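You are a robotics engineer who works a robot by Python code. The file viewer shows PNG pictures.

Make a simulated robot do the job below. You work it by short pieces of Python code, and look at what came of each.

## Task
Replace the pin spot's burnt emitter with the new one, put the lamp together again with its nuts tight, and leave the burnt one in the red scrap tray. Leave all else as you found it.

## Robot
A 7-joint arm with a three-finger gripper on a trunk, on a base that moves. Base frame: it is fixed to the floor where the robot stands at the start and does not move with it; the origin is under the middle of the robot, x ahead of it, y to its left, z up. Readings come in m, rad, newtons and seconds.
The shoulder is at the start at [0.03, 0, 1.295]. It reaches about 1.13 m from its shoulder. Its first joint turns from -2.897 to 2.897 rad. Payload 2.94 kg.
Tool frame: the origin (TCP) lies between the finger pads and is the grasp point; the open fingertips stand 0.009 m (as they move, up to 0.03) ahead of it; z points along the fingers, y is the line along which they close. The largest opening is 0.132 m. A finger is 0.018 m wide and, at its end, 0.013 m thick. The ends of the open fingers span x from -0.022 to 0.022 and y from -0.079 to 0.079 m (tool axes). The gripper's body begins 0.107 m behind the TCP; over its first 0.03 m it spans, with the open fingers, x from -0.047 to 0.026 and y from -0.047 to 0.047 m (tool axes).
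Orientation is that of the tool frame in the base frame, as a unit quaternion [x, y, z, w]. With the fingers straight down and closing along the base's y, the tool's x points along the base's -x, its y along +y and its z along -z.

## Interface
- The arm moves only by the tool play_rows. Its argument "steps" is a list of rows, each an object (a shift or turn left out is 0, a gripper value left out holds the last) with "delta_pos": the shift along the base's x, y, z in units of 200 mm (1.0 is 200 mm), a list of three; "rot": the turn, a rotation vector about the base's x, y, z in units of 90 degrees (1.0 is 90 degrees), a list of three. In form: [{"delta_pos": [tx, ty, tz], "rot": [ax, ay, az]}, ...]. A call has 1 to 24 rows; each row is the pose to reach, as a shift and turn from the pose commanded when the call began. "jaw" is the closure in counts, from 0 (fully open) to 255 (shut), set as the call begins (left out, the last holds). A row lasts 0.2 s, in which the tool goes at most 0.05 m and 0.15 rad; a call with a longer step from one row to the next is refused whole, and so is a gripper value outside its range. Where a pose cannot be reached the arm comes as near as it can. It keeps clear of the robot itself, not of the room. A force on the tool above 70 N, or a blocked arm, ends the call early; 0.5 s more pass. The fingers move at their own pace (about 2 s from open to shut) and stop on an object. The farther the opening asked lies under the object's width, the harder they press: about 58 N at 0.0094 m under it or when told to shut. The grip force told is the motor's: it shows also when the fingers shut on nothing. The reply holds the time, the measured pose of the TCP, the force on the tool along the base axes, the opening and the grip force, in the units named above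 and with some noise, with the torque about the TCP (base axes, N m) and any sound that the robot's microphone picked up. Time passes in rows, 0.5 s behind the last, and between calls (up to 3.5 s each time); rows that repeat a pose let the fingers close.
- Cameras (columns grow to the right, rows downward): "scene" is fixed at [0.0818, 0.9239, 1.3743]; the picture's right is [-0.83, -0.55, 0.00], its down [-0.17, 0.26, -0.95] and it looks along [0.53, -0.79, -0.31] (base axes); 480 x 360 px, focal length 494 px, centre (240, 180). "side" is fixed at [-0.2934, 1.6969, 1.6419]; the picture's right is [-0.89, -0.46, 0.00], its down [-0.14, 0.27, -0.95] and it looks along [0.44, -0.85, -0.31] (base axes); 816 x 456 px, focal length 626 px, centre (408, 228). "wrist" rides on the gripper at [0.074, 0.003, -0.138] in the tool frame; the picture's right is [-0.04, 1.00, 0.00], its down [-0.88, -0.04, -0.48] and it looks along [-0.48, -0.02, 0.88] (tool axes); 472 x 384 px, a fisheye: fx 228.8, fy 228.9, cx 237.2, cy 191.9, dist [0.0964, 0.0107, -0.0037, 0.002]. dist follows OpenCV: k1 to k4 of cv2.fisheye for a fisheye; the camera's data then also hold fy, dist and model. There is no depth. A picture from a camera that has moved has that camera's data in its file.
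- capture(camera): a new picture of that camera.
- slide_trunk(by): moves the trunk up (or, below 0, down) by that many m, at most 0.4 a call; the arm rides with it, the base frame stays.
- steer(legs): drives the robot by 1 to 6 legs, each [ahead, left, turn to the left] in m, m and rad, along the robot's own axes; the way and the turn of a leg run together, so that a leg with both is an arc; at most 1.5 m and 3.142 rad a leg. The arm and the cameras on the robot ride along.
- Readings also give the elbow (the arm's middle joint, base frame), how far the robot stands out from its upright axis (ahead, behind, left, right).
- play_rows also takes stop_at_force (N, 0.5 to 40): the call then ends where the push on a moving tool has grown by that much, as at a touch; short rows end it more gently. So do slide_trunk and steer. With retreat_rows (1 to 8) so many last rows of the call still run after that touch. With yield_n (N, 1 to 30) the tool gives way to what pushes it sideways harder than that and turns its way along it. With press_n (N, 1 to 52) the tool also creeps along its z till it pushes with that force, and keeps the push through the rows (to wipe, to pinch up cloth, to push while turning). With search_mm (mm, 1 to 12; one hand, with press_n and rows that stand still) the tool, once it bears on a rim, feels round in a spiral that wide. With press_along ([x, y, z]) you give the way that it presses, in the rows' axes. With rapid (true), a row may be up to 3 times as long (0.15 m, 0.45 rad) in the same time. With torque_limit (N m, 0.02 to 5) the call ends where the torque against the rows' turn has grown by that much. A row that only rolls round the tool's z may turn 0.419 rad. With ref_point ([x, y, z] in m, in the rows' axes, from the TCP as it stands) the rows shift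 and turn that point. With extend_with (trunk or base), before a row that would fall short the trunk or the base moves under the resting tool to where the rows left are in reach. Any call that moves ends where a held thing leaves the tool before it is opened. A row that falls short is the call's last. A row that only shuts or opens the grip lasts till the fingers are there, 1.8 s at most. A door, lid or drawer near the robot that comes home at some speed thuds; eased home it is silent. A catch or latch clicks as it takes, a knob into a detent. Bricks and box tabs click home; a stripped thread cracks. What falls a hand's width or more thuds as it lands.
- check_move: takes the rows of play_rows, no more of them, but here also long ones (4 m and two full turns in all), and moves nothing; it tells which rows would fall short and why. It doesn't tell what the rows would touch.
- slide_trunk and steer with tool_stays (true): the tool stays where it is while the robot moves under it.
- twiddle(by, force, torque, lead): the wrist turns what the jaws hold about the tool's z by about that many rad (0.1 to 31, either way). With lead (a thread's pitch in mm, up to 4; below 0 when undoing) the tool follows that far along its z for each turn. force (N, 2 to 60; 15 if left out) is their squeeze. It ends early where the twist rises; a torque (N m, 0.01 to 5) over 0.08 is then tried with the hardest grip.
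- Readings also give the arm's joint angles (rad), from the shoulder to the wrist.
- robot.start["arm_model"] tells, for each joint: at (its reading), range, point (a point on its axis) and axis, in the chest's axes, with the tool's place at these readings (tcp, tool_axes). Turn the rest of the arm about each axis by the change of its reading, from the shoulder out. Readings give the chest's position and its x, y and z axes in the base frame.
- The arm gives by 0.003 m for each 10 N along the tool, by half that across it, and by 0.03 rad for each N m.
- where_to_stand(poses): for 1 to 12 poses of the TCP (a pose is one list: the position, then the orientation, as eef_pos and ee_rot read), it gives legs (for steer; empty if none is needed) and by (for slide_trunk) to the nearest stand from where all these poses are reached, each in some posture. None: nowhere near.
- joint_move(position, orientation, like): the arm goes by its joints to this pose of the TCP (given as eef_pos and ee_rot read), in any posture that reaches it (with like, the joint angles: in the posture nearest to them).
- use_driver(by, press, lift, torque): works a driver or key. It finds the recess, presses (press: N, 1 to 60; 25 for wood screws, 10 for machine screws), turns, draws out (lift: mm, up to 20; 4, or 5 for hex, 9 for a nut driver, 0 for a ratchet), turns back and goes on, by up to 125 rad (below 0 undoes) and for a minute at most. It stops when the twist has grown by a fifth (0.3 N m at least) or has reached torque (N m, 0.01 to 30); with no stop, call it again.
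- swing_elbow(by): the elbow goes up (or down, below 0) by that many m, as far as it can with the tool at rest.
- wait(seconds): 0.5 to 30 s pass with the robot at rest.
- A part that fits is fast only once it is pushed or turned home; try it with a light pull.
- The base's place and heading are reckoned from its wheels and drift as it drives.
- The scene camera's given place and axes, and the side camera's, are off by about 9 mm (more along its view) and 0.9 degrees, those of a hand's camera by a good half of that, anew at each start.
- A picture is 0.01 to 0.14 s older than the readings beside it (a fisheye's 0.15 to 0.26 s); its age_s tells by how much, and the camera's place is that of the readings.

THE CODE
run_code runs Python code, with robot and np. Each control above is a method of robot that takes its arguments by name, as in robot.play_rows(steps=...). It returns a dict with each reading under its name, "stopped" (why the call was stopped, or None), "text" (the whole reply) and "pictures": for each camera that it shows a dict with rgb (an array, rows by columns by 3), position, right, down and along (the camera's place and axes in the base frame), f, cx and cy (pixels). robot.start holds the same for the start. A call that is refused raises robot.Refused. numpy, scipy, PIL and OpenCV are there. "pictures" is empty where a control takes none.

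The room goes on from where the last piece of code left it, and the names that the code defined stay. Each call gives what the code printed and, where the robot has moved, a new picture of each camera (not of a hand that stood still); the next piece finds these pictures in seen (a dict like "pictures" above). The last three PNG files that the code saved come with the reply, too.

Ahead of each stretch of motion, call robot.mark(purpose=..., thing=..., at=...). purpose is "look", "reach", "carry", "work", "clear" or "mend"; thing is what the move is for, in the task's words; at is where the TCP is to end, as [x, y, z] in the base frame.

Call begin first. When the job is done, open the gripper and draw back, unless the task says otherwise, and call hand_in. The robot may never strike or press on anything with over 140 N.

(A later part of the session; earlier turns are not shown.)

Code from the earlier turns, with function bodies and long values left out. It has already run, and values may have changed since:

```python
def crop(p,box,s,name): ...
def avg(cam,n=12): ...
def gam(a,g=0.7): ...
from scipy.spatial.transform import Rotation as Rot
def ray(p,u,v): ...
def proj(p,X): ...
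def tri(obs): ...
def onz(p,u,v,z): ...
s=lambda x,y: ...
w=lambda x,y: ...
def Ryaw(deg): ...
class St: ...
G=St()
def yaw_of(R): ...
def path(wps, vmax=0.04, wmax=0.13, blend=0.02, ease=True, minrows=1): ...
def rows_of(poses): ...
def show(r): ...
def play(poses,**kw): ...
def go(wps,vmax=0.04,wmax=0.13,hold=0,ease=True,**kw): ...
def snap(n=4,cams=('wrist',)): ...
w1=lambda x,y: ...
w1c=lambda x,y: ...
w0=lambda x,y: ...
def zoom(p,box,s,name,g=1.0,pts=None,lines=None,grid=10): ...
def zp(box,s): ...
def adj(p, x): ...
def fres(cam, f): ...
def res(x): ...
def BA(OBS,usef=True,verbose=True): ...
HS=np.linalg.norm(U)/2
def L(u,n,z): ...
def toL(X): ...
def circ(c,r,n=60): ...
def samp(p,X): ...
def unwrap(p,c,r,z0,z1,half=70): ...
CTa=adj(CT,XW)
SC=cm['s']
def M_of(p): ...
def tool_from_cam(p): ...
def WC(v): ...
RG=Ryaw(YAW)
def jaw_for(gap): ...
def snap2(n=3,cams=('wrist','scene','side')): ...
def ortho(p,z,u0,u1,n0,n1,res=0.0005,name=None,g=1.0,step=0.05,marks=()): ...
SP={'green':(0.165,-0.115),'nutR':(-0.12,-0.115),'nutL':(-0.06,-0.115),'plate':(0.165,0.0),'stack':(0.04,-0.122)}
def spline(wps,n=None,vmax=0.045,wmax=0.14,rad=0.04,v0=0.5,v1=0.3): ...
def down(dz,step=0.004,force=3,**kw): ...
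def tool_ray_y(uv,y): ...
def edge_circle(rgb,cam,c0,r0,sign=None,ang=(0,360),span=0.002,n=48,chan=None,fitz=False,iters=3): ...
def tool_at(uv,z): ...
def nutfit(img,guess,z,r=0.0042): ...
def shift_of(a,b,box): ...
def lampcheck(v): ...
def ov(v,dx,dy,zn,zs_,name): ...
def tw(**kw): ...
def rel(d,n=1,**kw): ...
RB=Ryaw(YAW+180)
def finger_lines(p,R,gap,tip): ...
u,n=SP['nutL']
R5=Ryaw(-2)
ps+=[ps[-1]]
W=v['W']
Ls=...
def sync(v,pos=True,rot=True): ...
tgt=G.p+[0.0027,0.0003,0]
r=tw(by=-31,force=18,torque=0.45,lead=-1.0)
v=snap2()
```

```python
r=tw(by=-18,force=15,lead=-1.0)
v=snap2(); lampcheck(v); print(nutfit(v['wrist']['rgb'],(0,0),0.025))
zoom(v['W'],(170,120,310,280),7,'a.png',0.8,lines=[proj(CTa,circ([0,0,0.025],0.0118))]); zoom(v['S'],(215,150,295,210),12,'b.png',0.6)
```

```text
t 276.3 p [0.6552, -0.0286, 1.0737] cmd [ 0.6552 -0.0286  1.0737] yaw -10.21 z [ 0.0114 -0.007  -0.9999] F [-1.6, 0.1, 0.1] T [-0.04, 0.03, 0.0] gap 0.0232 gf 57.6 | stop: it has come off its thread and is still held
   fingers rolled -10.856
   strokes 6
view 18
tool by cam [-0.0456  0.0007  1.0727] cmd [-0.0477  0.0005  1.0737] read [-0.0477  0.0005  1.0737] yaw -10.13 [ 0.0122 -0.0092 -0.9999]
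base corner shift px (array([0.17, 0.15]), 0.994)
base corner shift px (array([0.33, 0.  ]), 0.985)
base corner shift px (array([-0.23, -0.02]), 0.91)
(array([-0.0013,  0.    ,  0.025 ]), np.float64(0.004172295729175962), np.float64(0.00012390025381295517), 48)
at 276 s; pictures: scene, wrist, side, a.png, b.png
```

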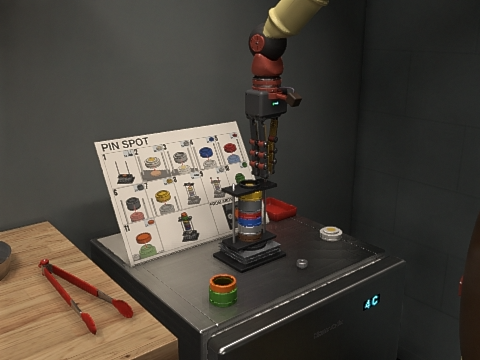

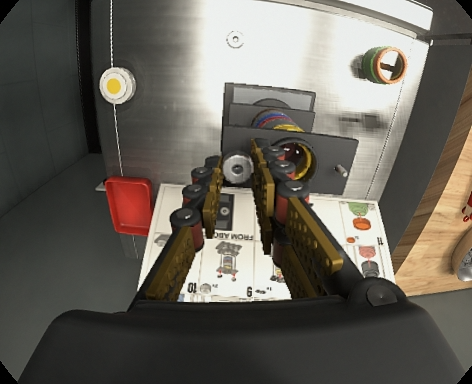

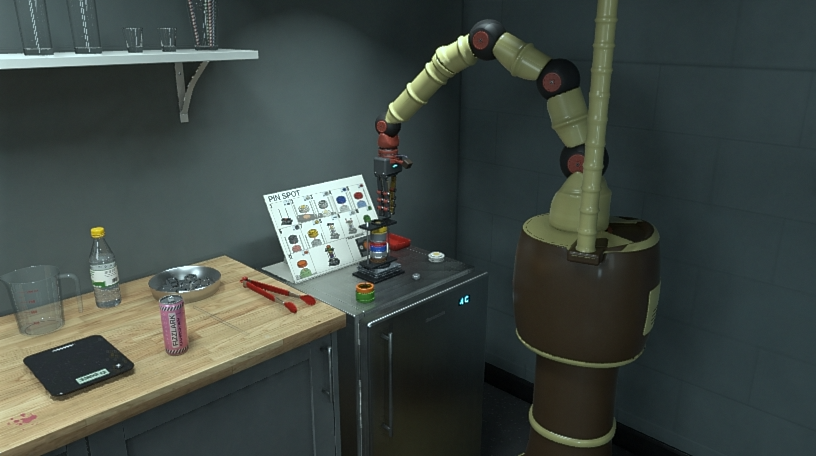

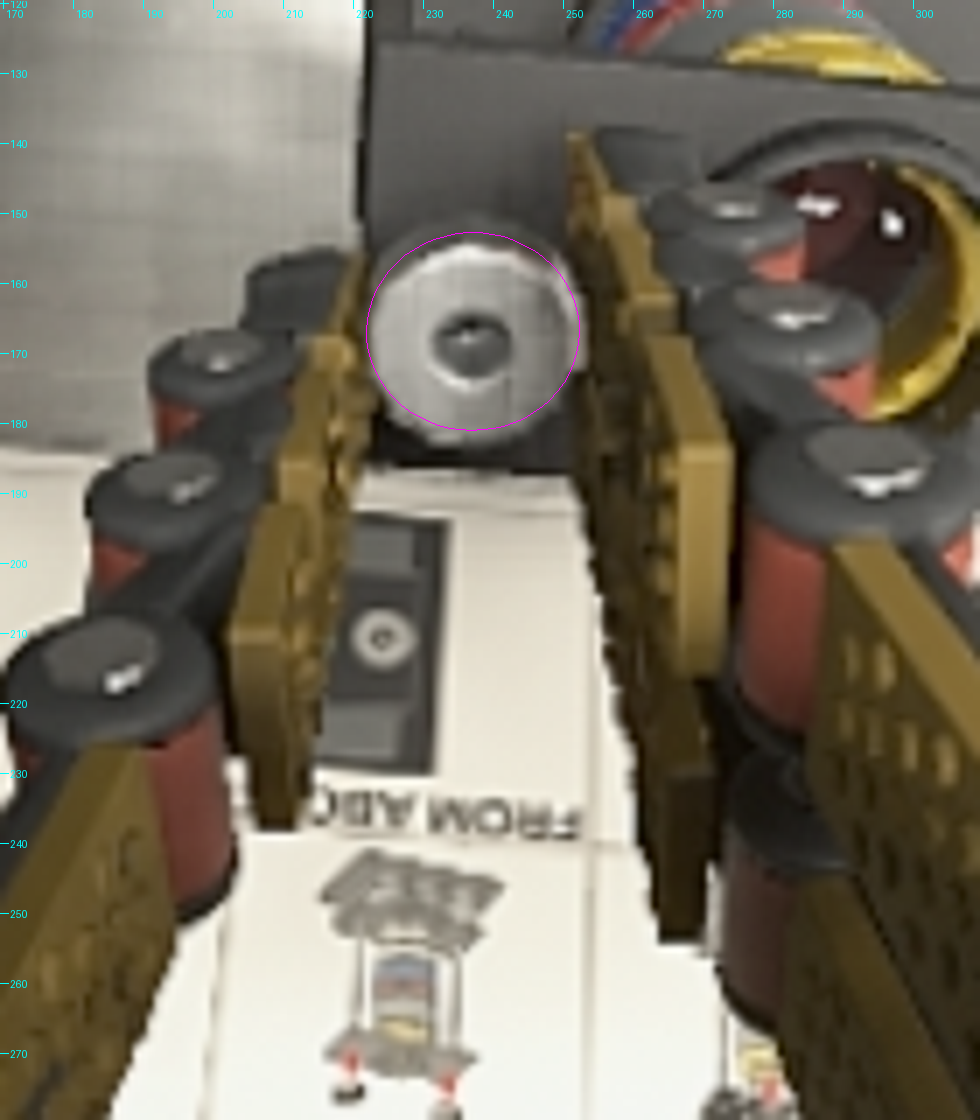

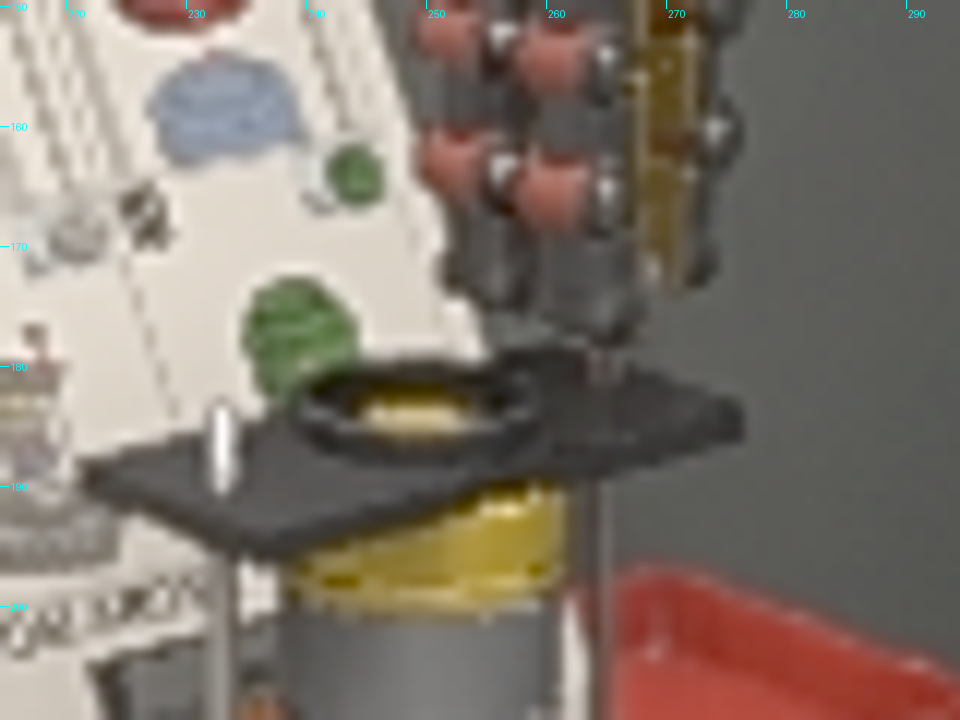

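```python
sync(v)
SP['nutR']=(-0.125,-0.115); u,n=SP['nutR']
robot.mark(purpose='carry',thing='right nut',at=L(u,n,0.887).tolist())
def lifted(dzs,wps,**kw):
    p0=G.p.copy(); R0=G.R
    ps=[(p0+[0,0,dz],R0) for dz in dzs]; keep=(G.p,G.R); G.p,G.R=ps[-1]
    ps+=spline(wps,**kw); G.p,G.R=keep; return ps
ps=lifted((0.003,0.008,0.015),[(G.p+[0,0,0.036],Ryaw(-16)),(L(-0.115,-0.105,1.09),Ryaw(-75)),(L(u,n,0.99),RG),(L(u,n,0.895),RG)],v0=0.35)
print(len(ps)); r=play(ps)
r=down(0.016,force=3)
v=snap2()
zoom(v['W'],(170,120,310,280),5,'a.png',0.8); zoom(v['S'],(230,170,360,290),8,'b.png',0.6)
```

```text
20
t 281.3 p [0.525, -0.0697, 0.8944] cmd [ 0.5218 -0.0677  0.895 ] yaw -107.41 z [-0.0012  0.0016 -1.    ] F [0.8, -0.2, -0.7] T [0.02, 0.0, 0.0] gap 0.0232 gf 58.3 | stop: None
   joints allow a turn about the tool's z of [1.222, -4.712]
t 282.6 p [0.5216, -0.0701, 0.8873] cmd [ 0.5216 -0.0701  0.8873] yaw -107.31 z [-0.0012  0.0016 -1.    ] F [-0.2, 0.5, -1.0] T [0.01, -0.01, 0.0] gap 0.0232 gf 57.7 | stop: stopped in row 4: the force on the tool changed by as much as was asked; the commanded pose now lies on the row's line, as far along as the tool got
   joints allow a turn about the tool's z of [1.222, -4.712]
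   stopped in row 4 the force on the tool changed by as much as was asked; the commanded pose now lies on the row's line, as far along as the tool got
view 19
tool by cam [-0.1253 -0.1139  0.8864] cmd [-0.125  -0.115   0.8873] read [-0.1274 -0.1145  0.8873] yaw -107.27 [-0.0029  0.0014 -1.    ]
at 283 s; pictures: scene, wrist, side, a.png, b.png
```

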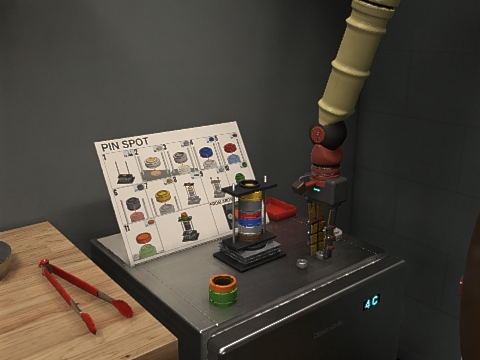

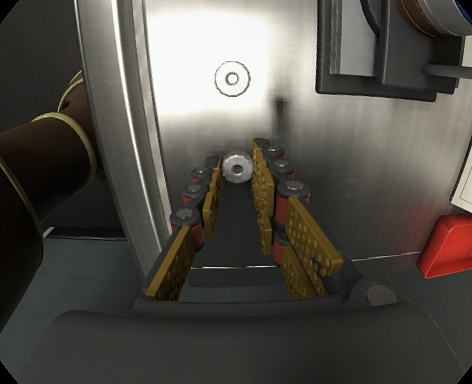

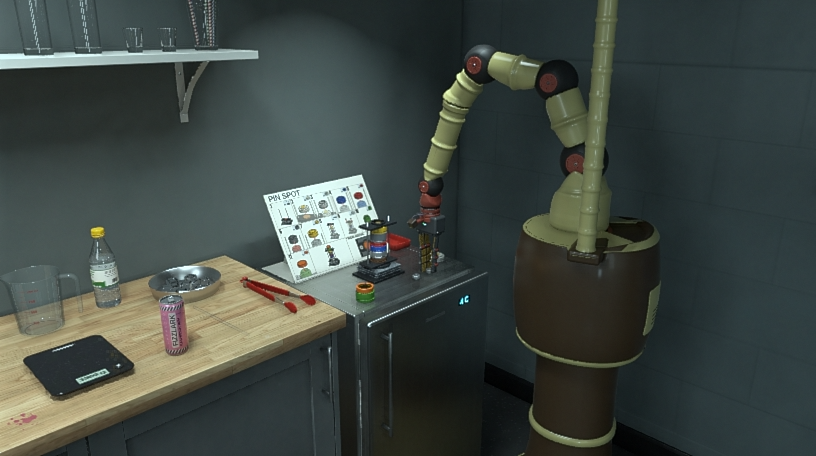

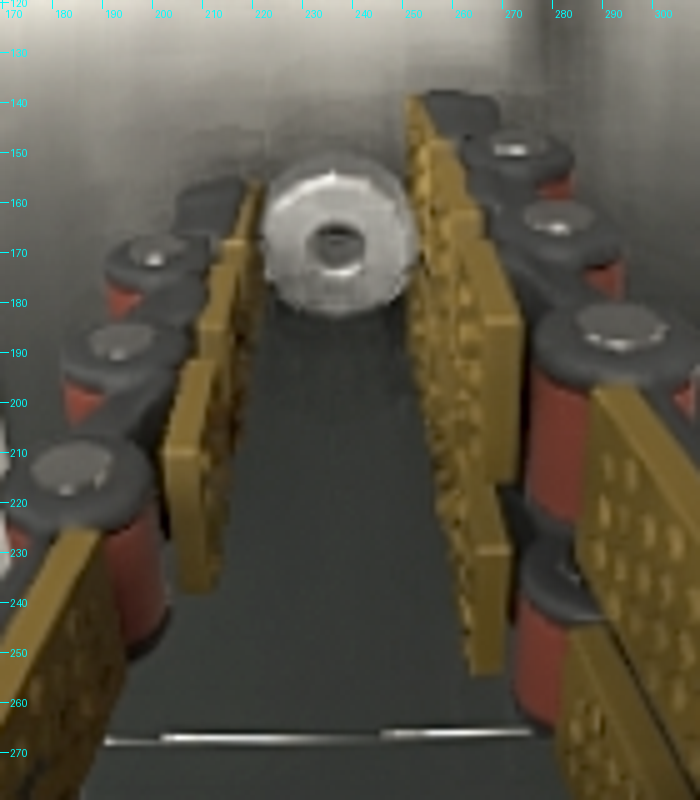

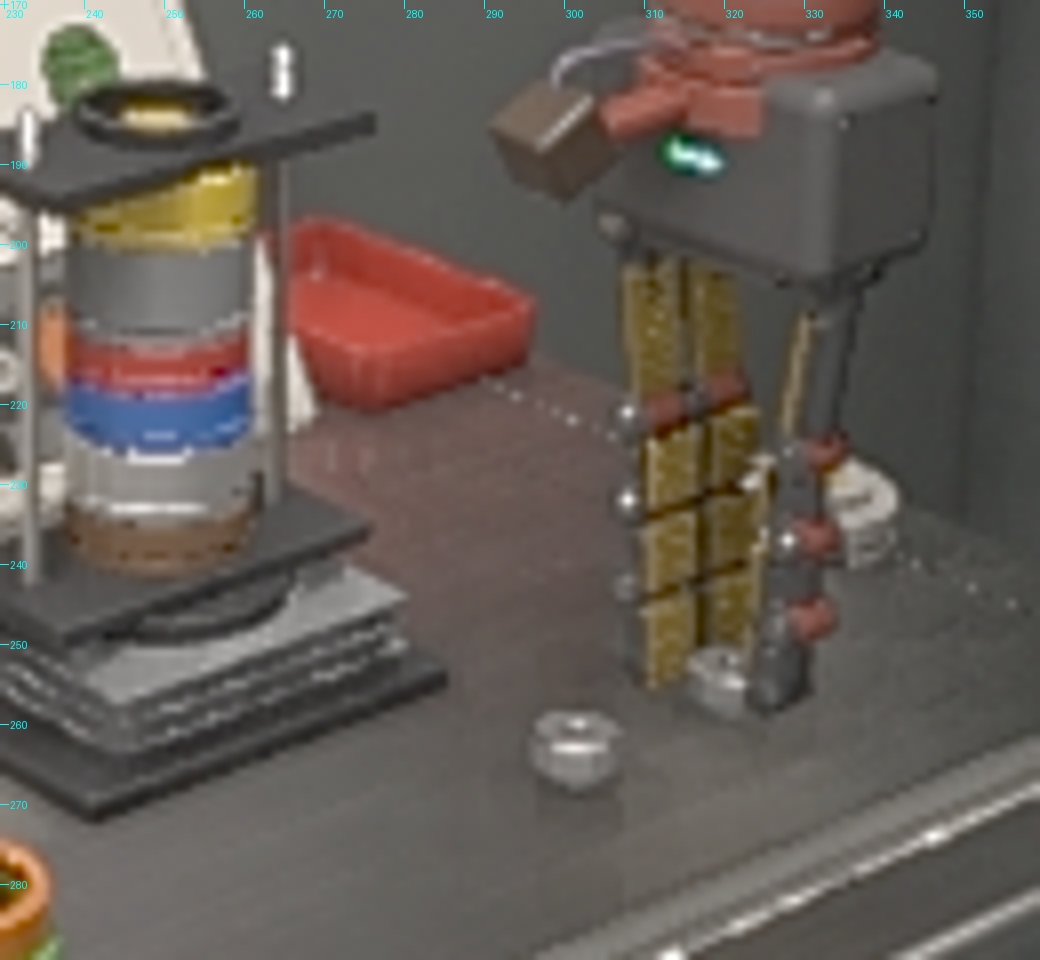

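```python
G.put['nutR']=G.p.copy()
robot.mark(purpose='clear',thing='right nut',at=(G.p+[0,0,0.04]).tolist())
r=play([(G.p,G.R)],jaw=jaw_for(0.036))
tgt=L(0,0,1.072)
robot.mark(purpose='reach',thing='top plate',at=tgt.tolist())
ps=spline([(L(u,n,0.96),RG),(L(u+0.02,n+0.01,1.105),RG),(L(0,0,1.11),RG),(tgt,RG)],v0=0.3,v1=0.15); ps+=[ps[-1]]
r=play(ps,jaw=jaw_for(0.072))
v=snap2()
def rect(a,b,z,dx=0,dy=0): return np.array([[dx+i*a,dy+j*b,z] for i,j in ((1,1),(1,-1),(-1,-1),(-1,1),(1,1))])
Ls=[circ([HS,0,0.033],0.0025),circ([-HS,0,0.033],0.0025),circ([0,0,0.041],0.0235),rect(0.06,0.028,0.0475)]
zoom(v['W'],(175,70,305,230),7,'a.png',0.6,lines=[proj(CTa,l) for l in Ls]); zoom(v['S'],(205,150,285,210),12,'b.png',0.6)
```

```text
t 283.5 p [0.522, -0.0696, 0.8862] cmd [ 0.5218 -0.0677  0.8873] yaw -107.31 z [-0.0012  0.0016 -1.    ] F [0.3, 0.3, 0.4] T [0.03, 0.01, 0.02] gap 0.0353 gf 0.4 | stop: None
   mean force [-0.22, -0.06, 0.31]
   joints allow a turn about the tool's z of [1.222, -4.712]
t 287.1 p [0.669, 0.0151, 1.0714] cmd [0.669  0.0171 1.072 ] yaw -107.41 z [-0.0004 -0.0028 -1.    ] F [-0.2, 0.2, 0.3] T [0.02, -0.01, 0.02] gap 0.0711 gf 0.5 | stop: None
   joints allow a turn about the tool's z of [1.047, -4.887]
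view 20
tool by cam [0.0004 0.0025 1.0699] cmd [0.    0.    1.072] read [-0.0019  0.0006  1.0714] yaw -107.23 [-0.0004 -0.0018 -1.    ]
at 287 s; pictures: scene, wrist, side, a.png, b.png
```

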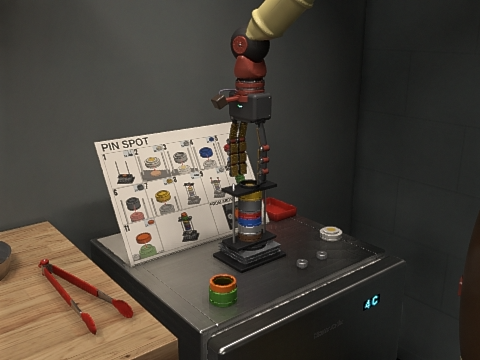

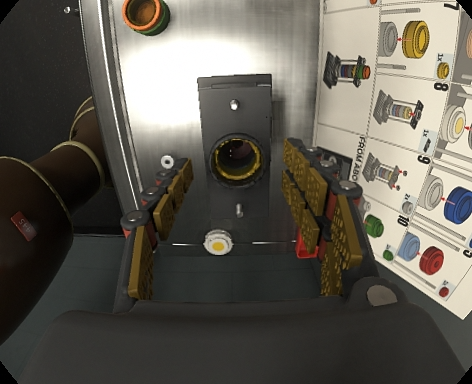

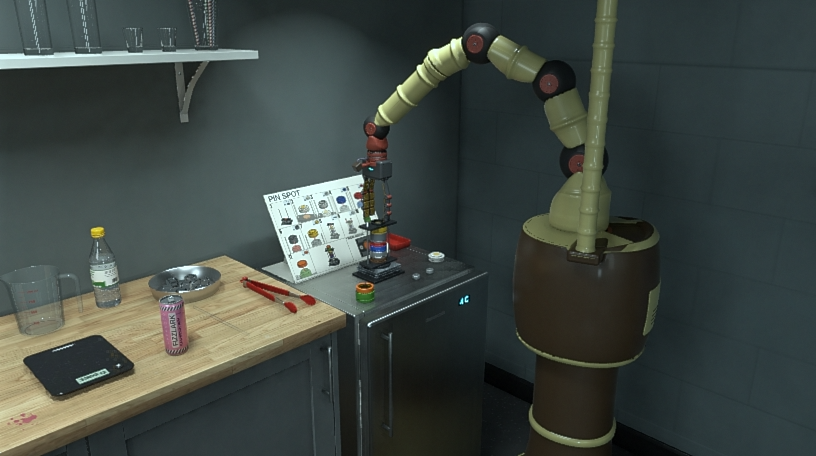

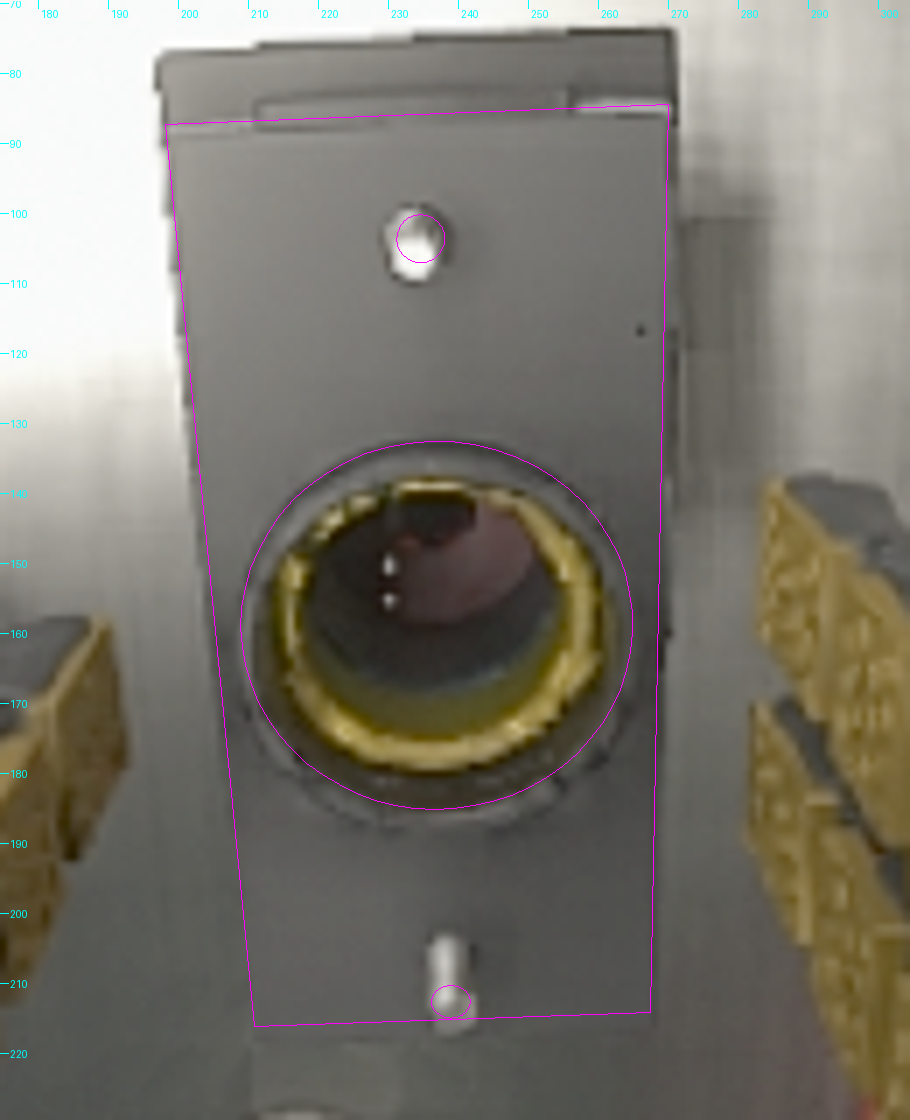

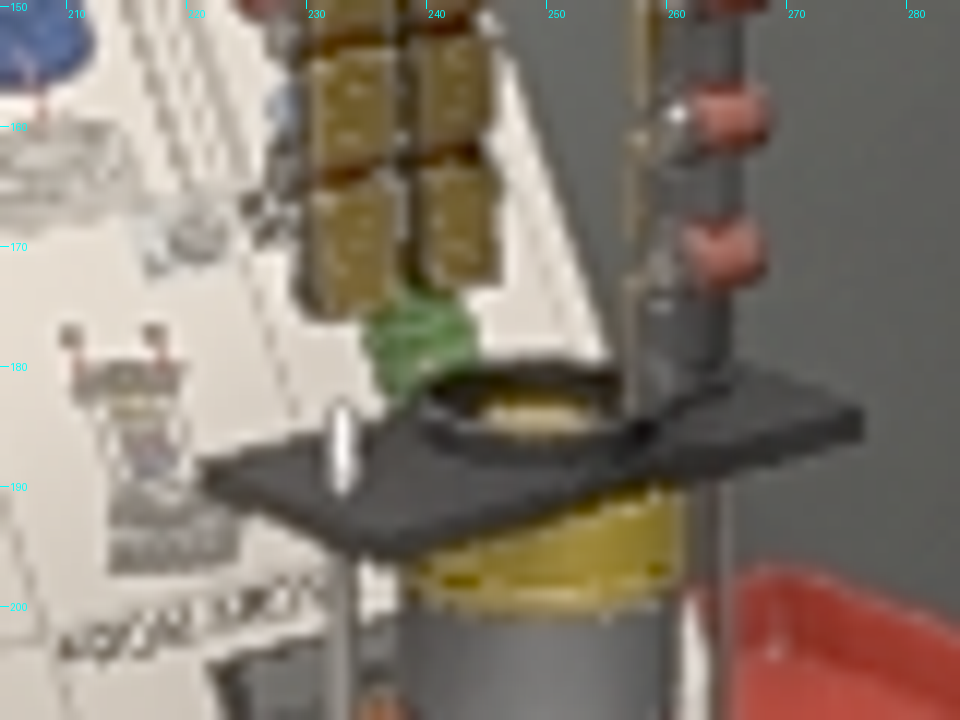

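```python
G.p=G.p+[0,0,-0.001]
tgt=L(-0.0008,-0.0003,1.0505)
robot.mark(purpose='reach',thing='top plate',at=tgt.tolist())
r=go([(tgt,RG)],vmax=0.012,ease=False)
r=play([(G.p,G.R)],jaw=jaw_for(0.052))
v=snap2()
Ls=[circ([HS,0,0.0115],0.0025),circ([-HS,0,0.0115],0.0025),circ([0,0,0.0195],0.0235),rect(0.06,0.028,0.026)]
zoom(v['W'],(175,70,305,250),6,'a.png',0.6,lines=[proj(CTa,l) for l in Ls]); zoom(v['S'],(205,150,285,210),12,'b.png',0.6)
```

```text
t 288.0 p [0.6678, 0.0148, 1.0498] cmd [0.6685 0.0164 1.0505] yaw -107.41 z [-0.0004 -0.0028 -1.    ] F [0.2, -0.6, 0.7] T [-0.01, 0.0, 0.01] gap 0.0711 gf 0.3 | stop: None
   joints allow a turn about the tool's z of [1.047, -4.887]
t 289.2 p [0.6682, 0.0152, 1.0497] cmd [0.6685 0.0164 1.0505] yaw -107.25 z [ 0.0024 -0.0032 -1.    ] F [2.0, -0.1, 1.8] T [0.04, -0.02, 0.04] gap 0.056 gf 25.0 | stop: None
   mean force [0.6, -0.32, 0.24]
   joints allow a turn about the tool's z of [1.047, -4.887]
view 21
tool by cam [ 0.0012 -0.0002  1.0493] cmd [-0.0008 -0.0003  1.0505] read [-0.002  -0.0002  1.0497] yaw -107.19 [-0.0001 -0.0026 -1.    ]
at 289 s; pictures: scene, wrist, side, a.png, b.png
```

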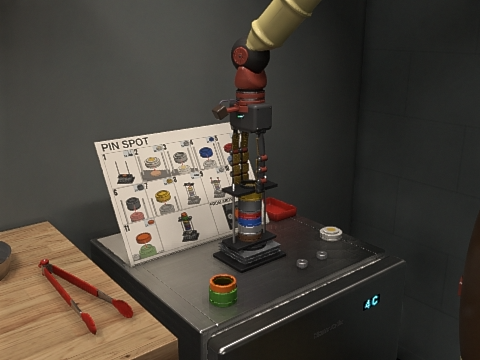

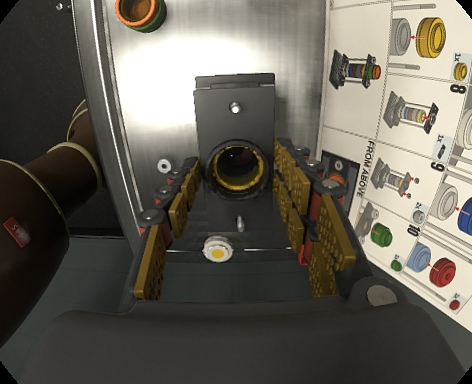

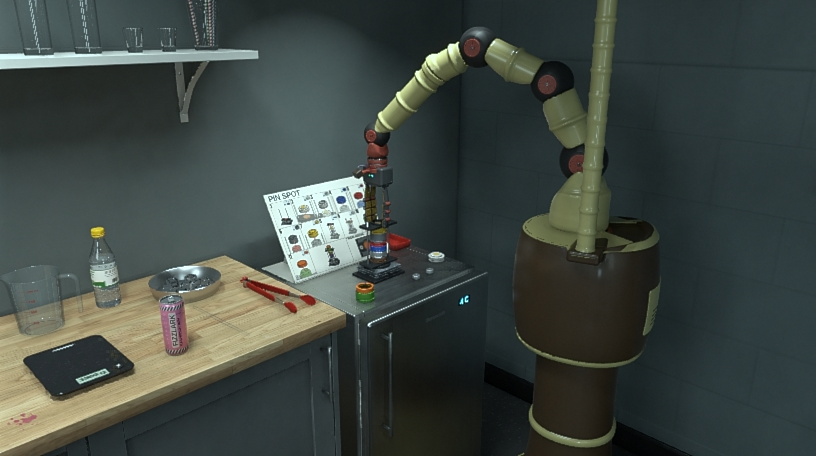

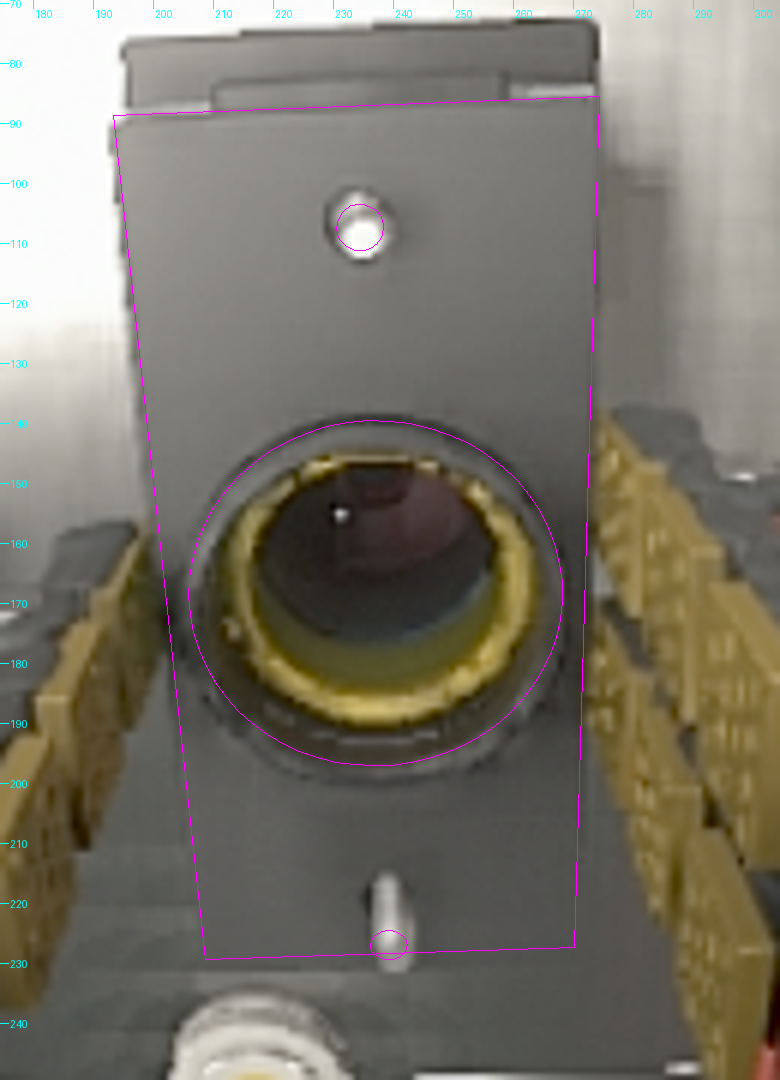

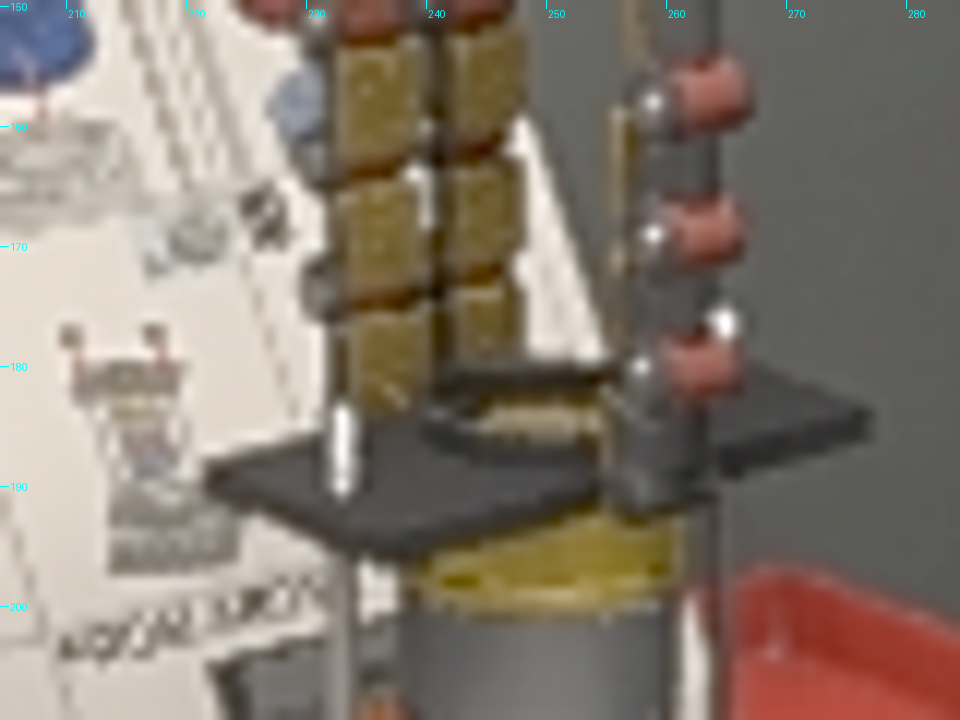

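```python
G.pick['plate']=G.p.copy(); G.vplate=v
u,n=SP['plate']
robot.mark(purpose='carry',thing='top plate',at=L(u,n,0.879).tolist())
p0=G.p.copy()
r=play([(p0+[0,0,dz],RG) for dz in (0.003,0.008,0.013,0.018,0.023,0.028)],stop_at_force=10)
v=snap2()
zoom(v['W'],(175,70,305,250),6,'a.png',0.6); zoom(v['S'],(205,140,285,210),12,'b.png',0.6)
```

```text
t 290.9 p [0.6687, 0.0166, 1.0793] cmd [0.6685 0.0164 1.0785] yaw -107.41 z [ 0.0012 -0.0016 -1.    ] F [-0.4, -0.2, -0.8] T [-0.01, -0.01, 0.02] gap 0.056 gf 24.3 | stop: None
   joints allow a turn about the tool's z of [1.047, -4.887]
view 22
tool by cam [-0.0003 -0.0013  1.079 ] cmd [-0.0008 -0.0003  1.0785] read [-0.0006 -0.0002  1.0793] yaw -107.42 [-0.0007 -0.0037 -1.    ]
at 291 s; pictures: scene, wrist, side, a.png, b.png
```

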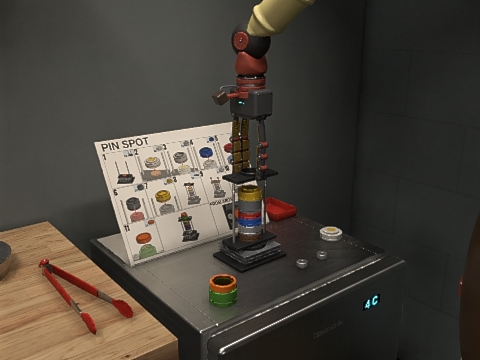

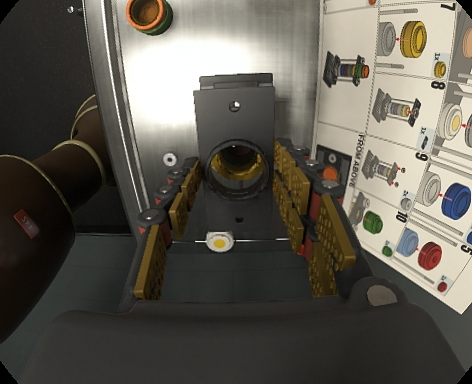

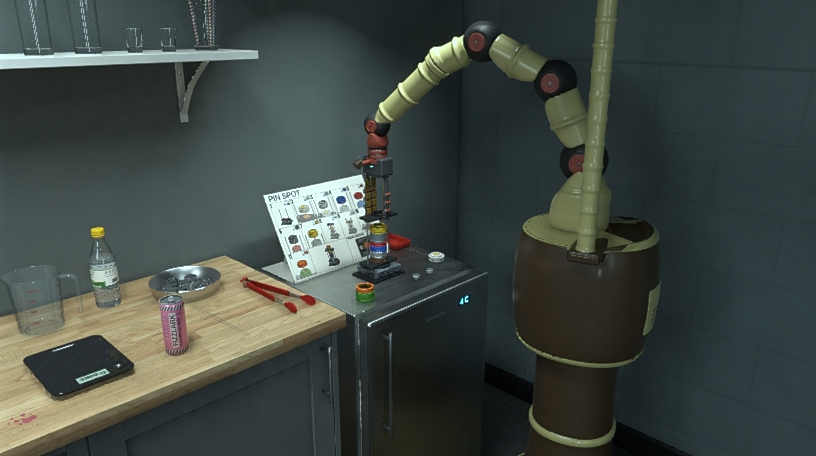

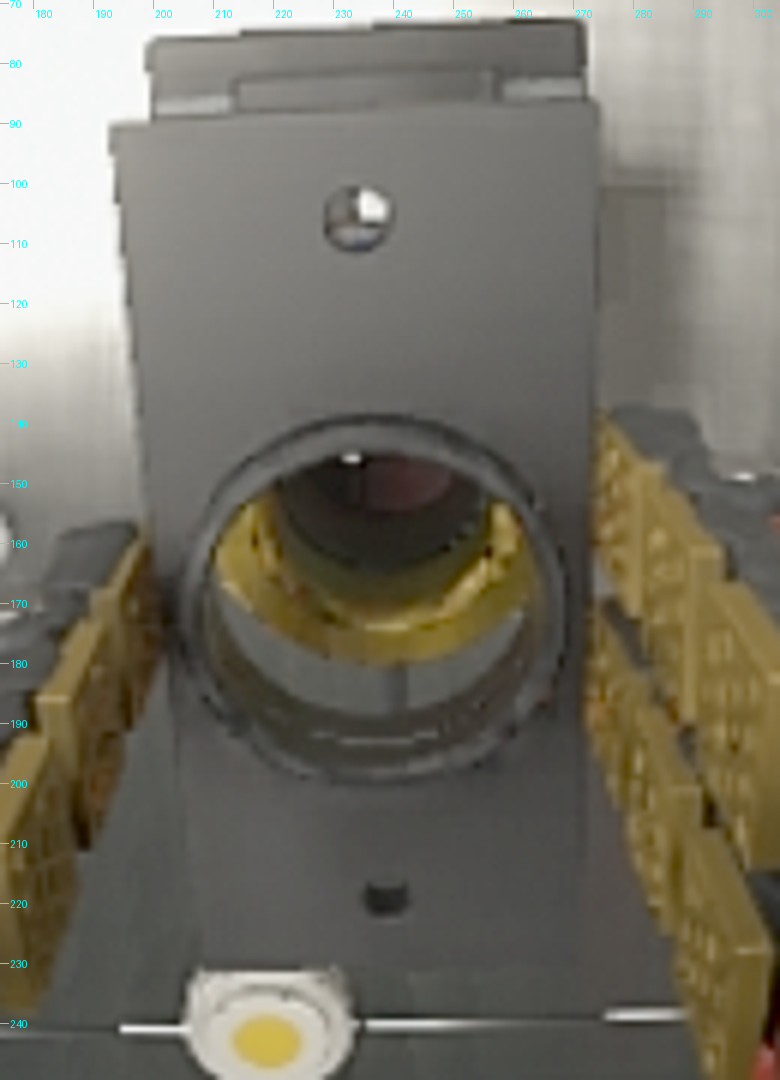

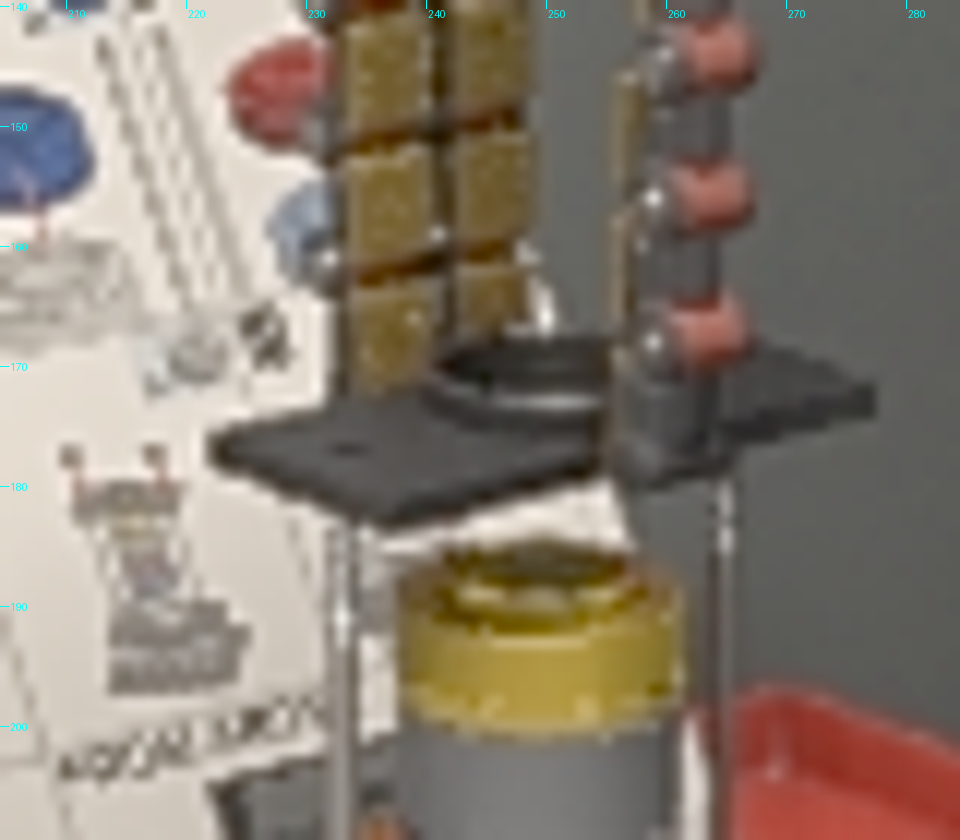

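```python
u,n=SP['plate']
r=play(spline([(L(0.03,0,1.092),RG),(L(u,n,1.085),RG),(L(u,n,0.887),RG)],v0=0.4))
r=down(0.016,force=3)
v=snap2()
zoom(v['W'],(175,70,305,250),6,'a.png',0.6); zoom(v['S'],(130,200,270,310),8,'b.png',0.6)
```

```text
t 293.5 p [0.7174, 0.1751, 0.8836] cmd [0.7185 0.1745 0.887 ] yaw -107.31 z [ 0.0012 -0.0016 -1.    ] F [0.5, 0.9, -1.7] T [0.01, -0.03, 0.0] gap 0.056 gf 25.0 | stop: None
   joints allow a turn about the tool's z of [0.873, -5.061]
t 294.6 p [0.7172, 0.174, 0.879] cmd [0.7172 0.174  0.879 ] yaw -107.41 z [-0.0004 -0.0028 -1.    ] F [-0.4, -0.7, 0.1] T [-0.01, 0.03, 0.02] gap 0.056 gf 24.7 | stop: stopped in row 3: the force on the tool changed by as much as was asked; the commanded pose now lies on the row's line, as far along as the tool got
   joints allow a turn about the tool's z of [0.873, -5.061]
   stopped in row 3 the force on the tool changed by as much as was asked; the commanded pose now lies on the row's line, as far along as the tool got
view 23
tool by cam [ 0.1662 -0.0005  0.8779] cmd [0.165 0.    0.879] read [ 0.1641 -0.0011  0.879 ] yaw -107.22 [-0.001  -0.0031 -1.    ]
at 295 s; pictures: scene, wrist, side, a.png, b.png
```

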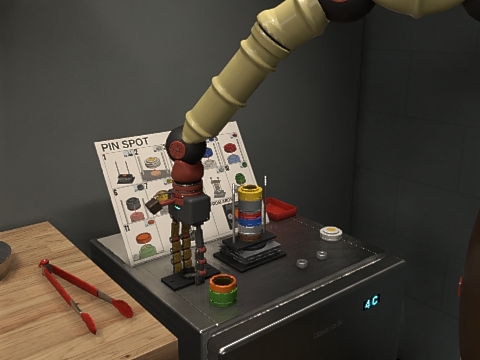

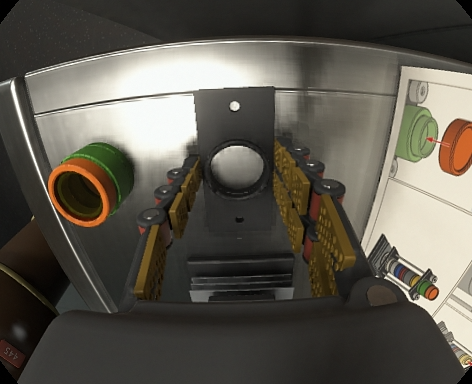

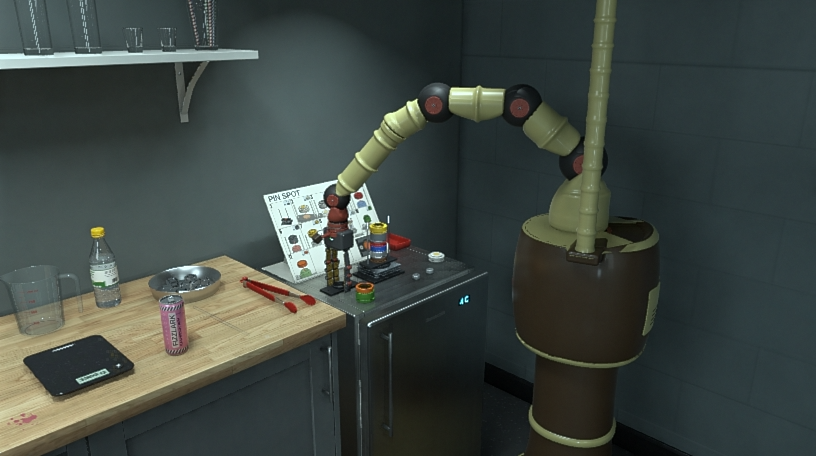

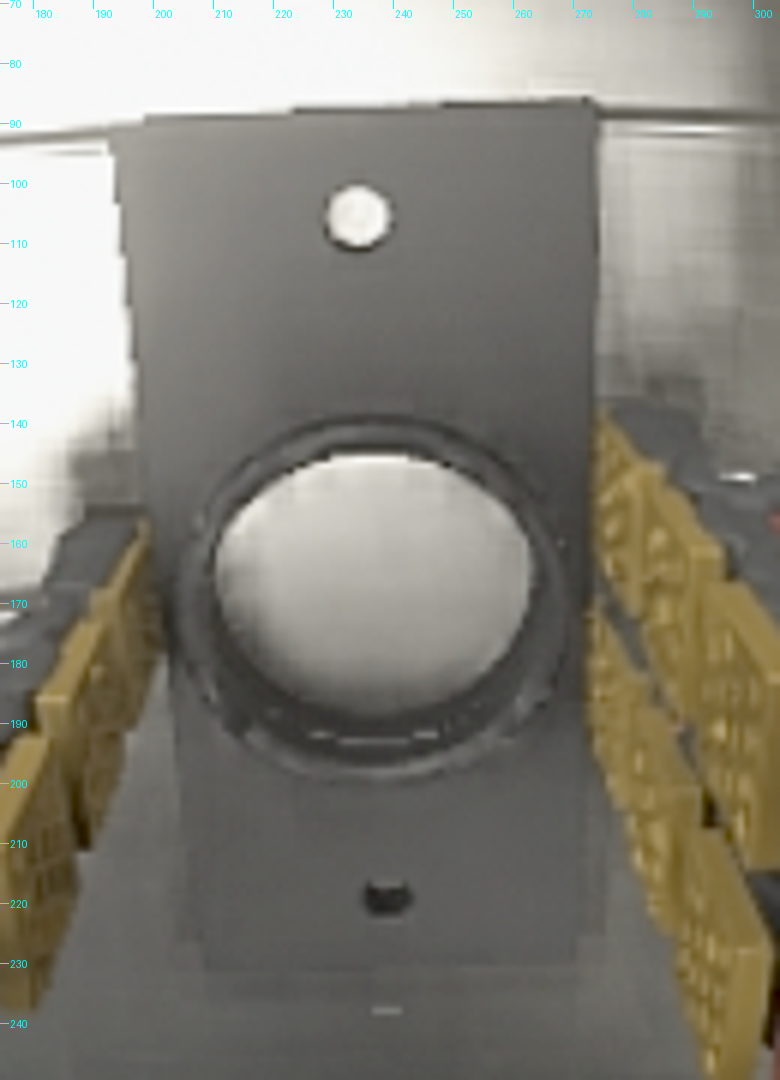

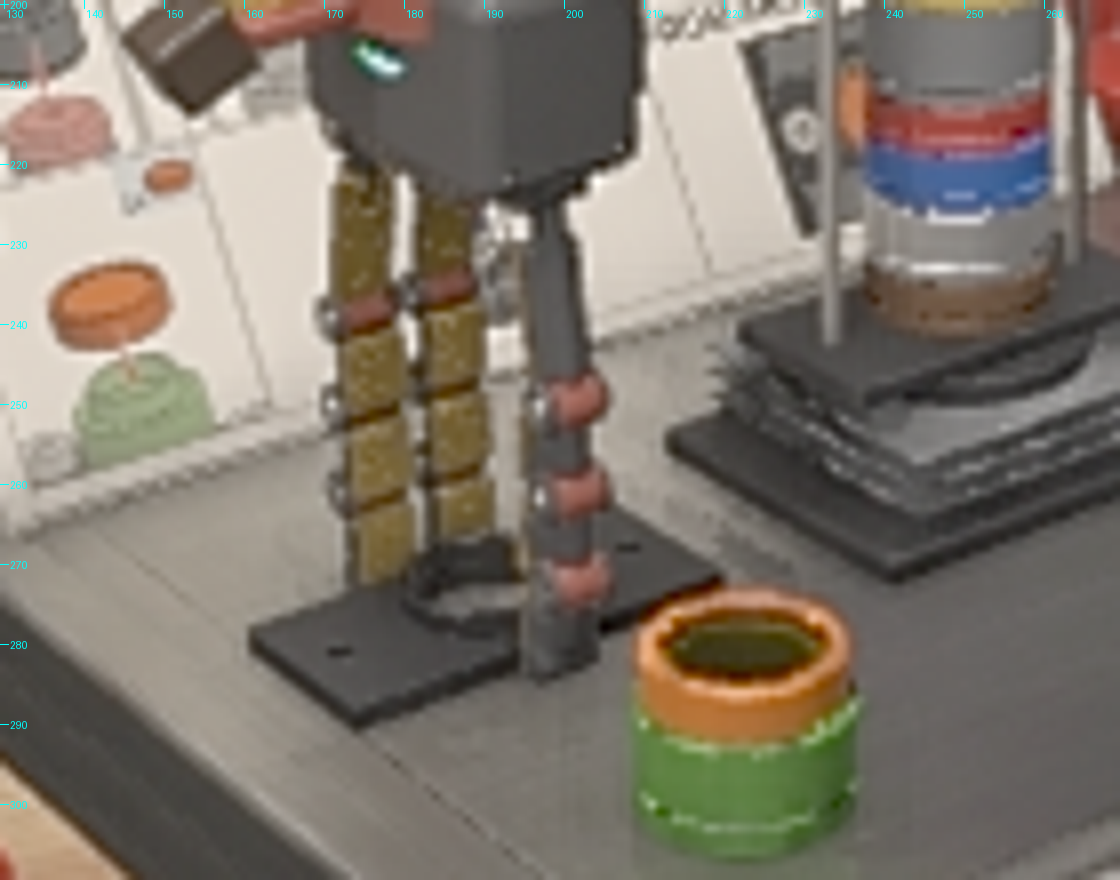

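```python
zoom(v['W'],(120,190,220,315),9,'a.png',0.6); zoom(v['W'],(280,165,380,315),8,'b.png',0.6)
```

```text
at 295 s; pictures: a.png, b.png
```

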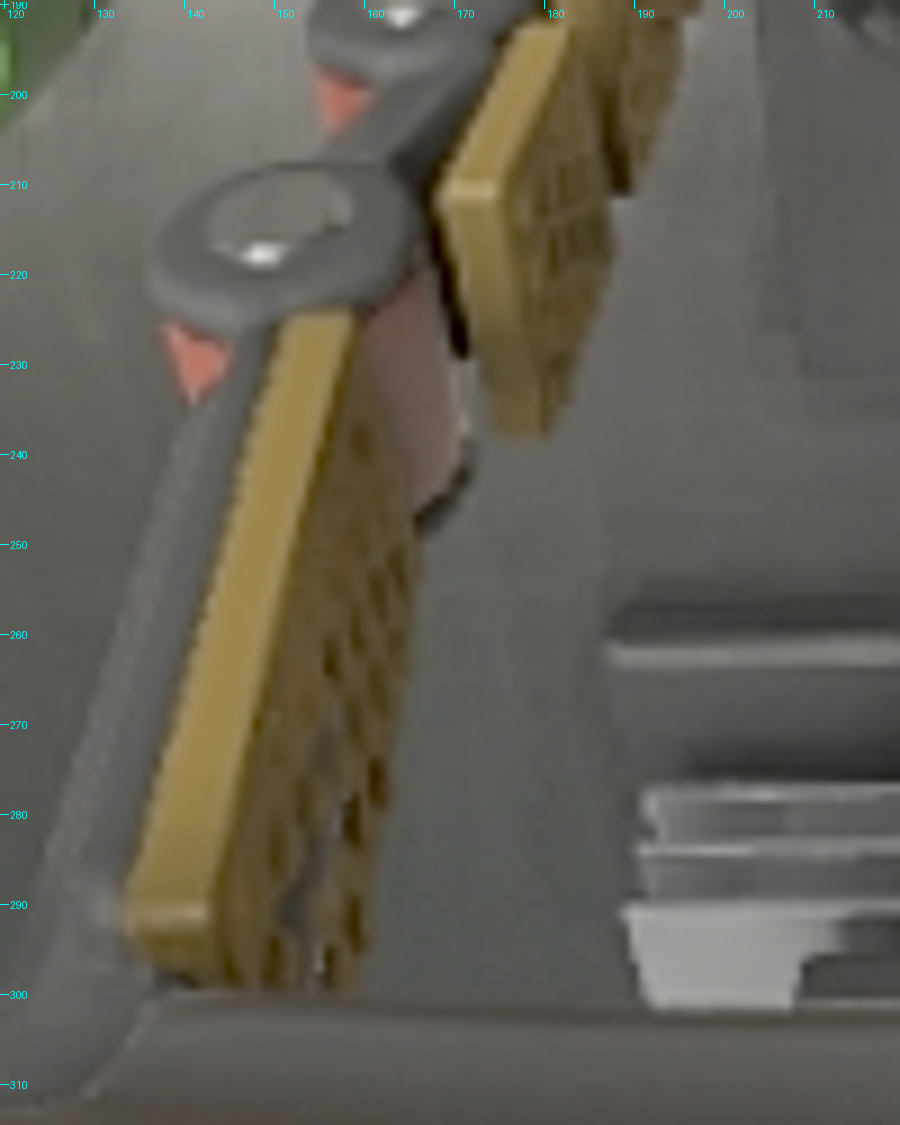

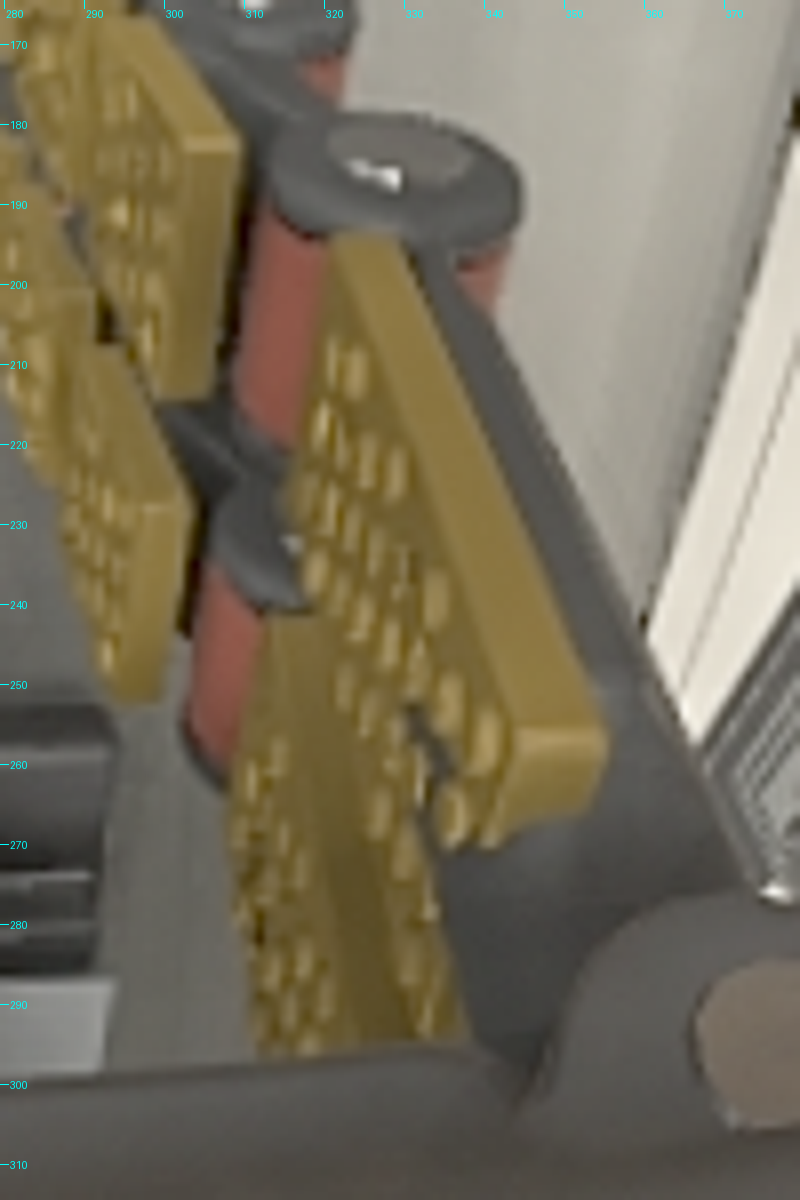

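```python
a=zp((120,190),9); b=zp((280,165),8)
def onx(uv,x):
    o,d=ray(CTa,*uv); return o+d*(x-o[0])/d[0]
print('L pad3 base',onx(a(500,190),0.0087),'prox low',onx(a(355,318),0.0087),'prox up',onx(a(210,912),0.0087))
print('N pad3 base',onx(b(185,145),0.0215),'prox low',onx(b(335,238),0.0215),'prox up',onx(b(510,732),0.0215))
# ring widths from the side-on wrist view 14 and the scene
W14=G.views[14]['W']
zb=[0.897,0.913,0.936,0.954,0.969,0.996,1.018]
zoom(W14,(0,140,190,384),5,'a.png',0.7,lines=[proj(W14,circ(L(0,0,z),0.028)[20:50]) for z in zb])
zoom(v['S'],(225,178,275,250),14,'b.png',0.7,lines=[proj(SC,circ(L(0,0,z),0.028)[4:38]) for z in zb])
```

```text
L pad3 base [ 0.0087 -0.0302 -0.0481] prox low [ 0.0087 -0.0351 -0.0596] prox up [ 0.0087 -0.0306 -0.0955]
N pad3 base [ 0.0215  0.0299 -0.0485] prox low [ 0.0215  0.035  -0.0598] prox up [ 0.0215  0.0299 -0.0955]
at 295 s; pictures: a.png, b.png
```

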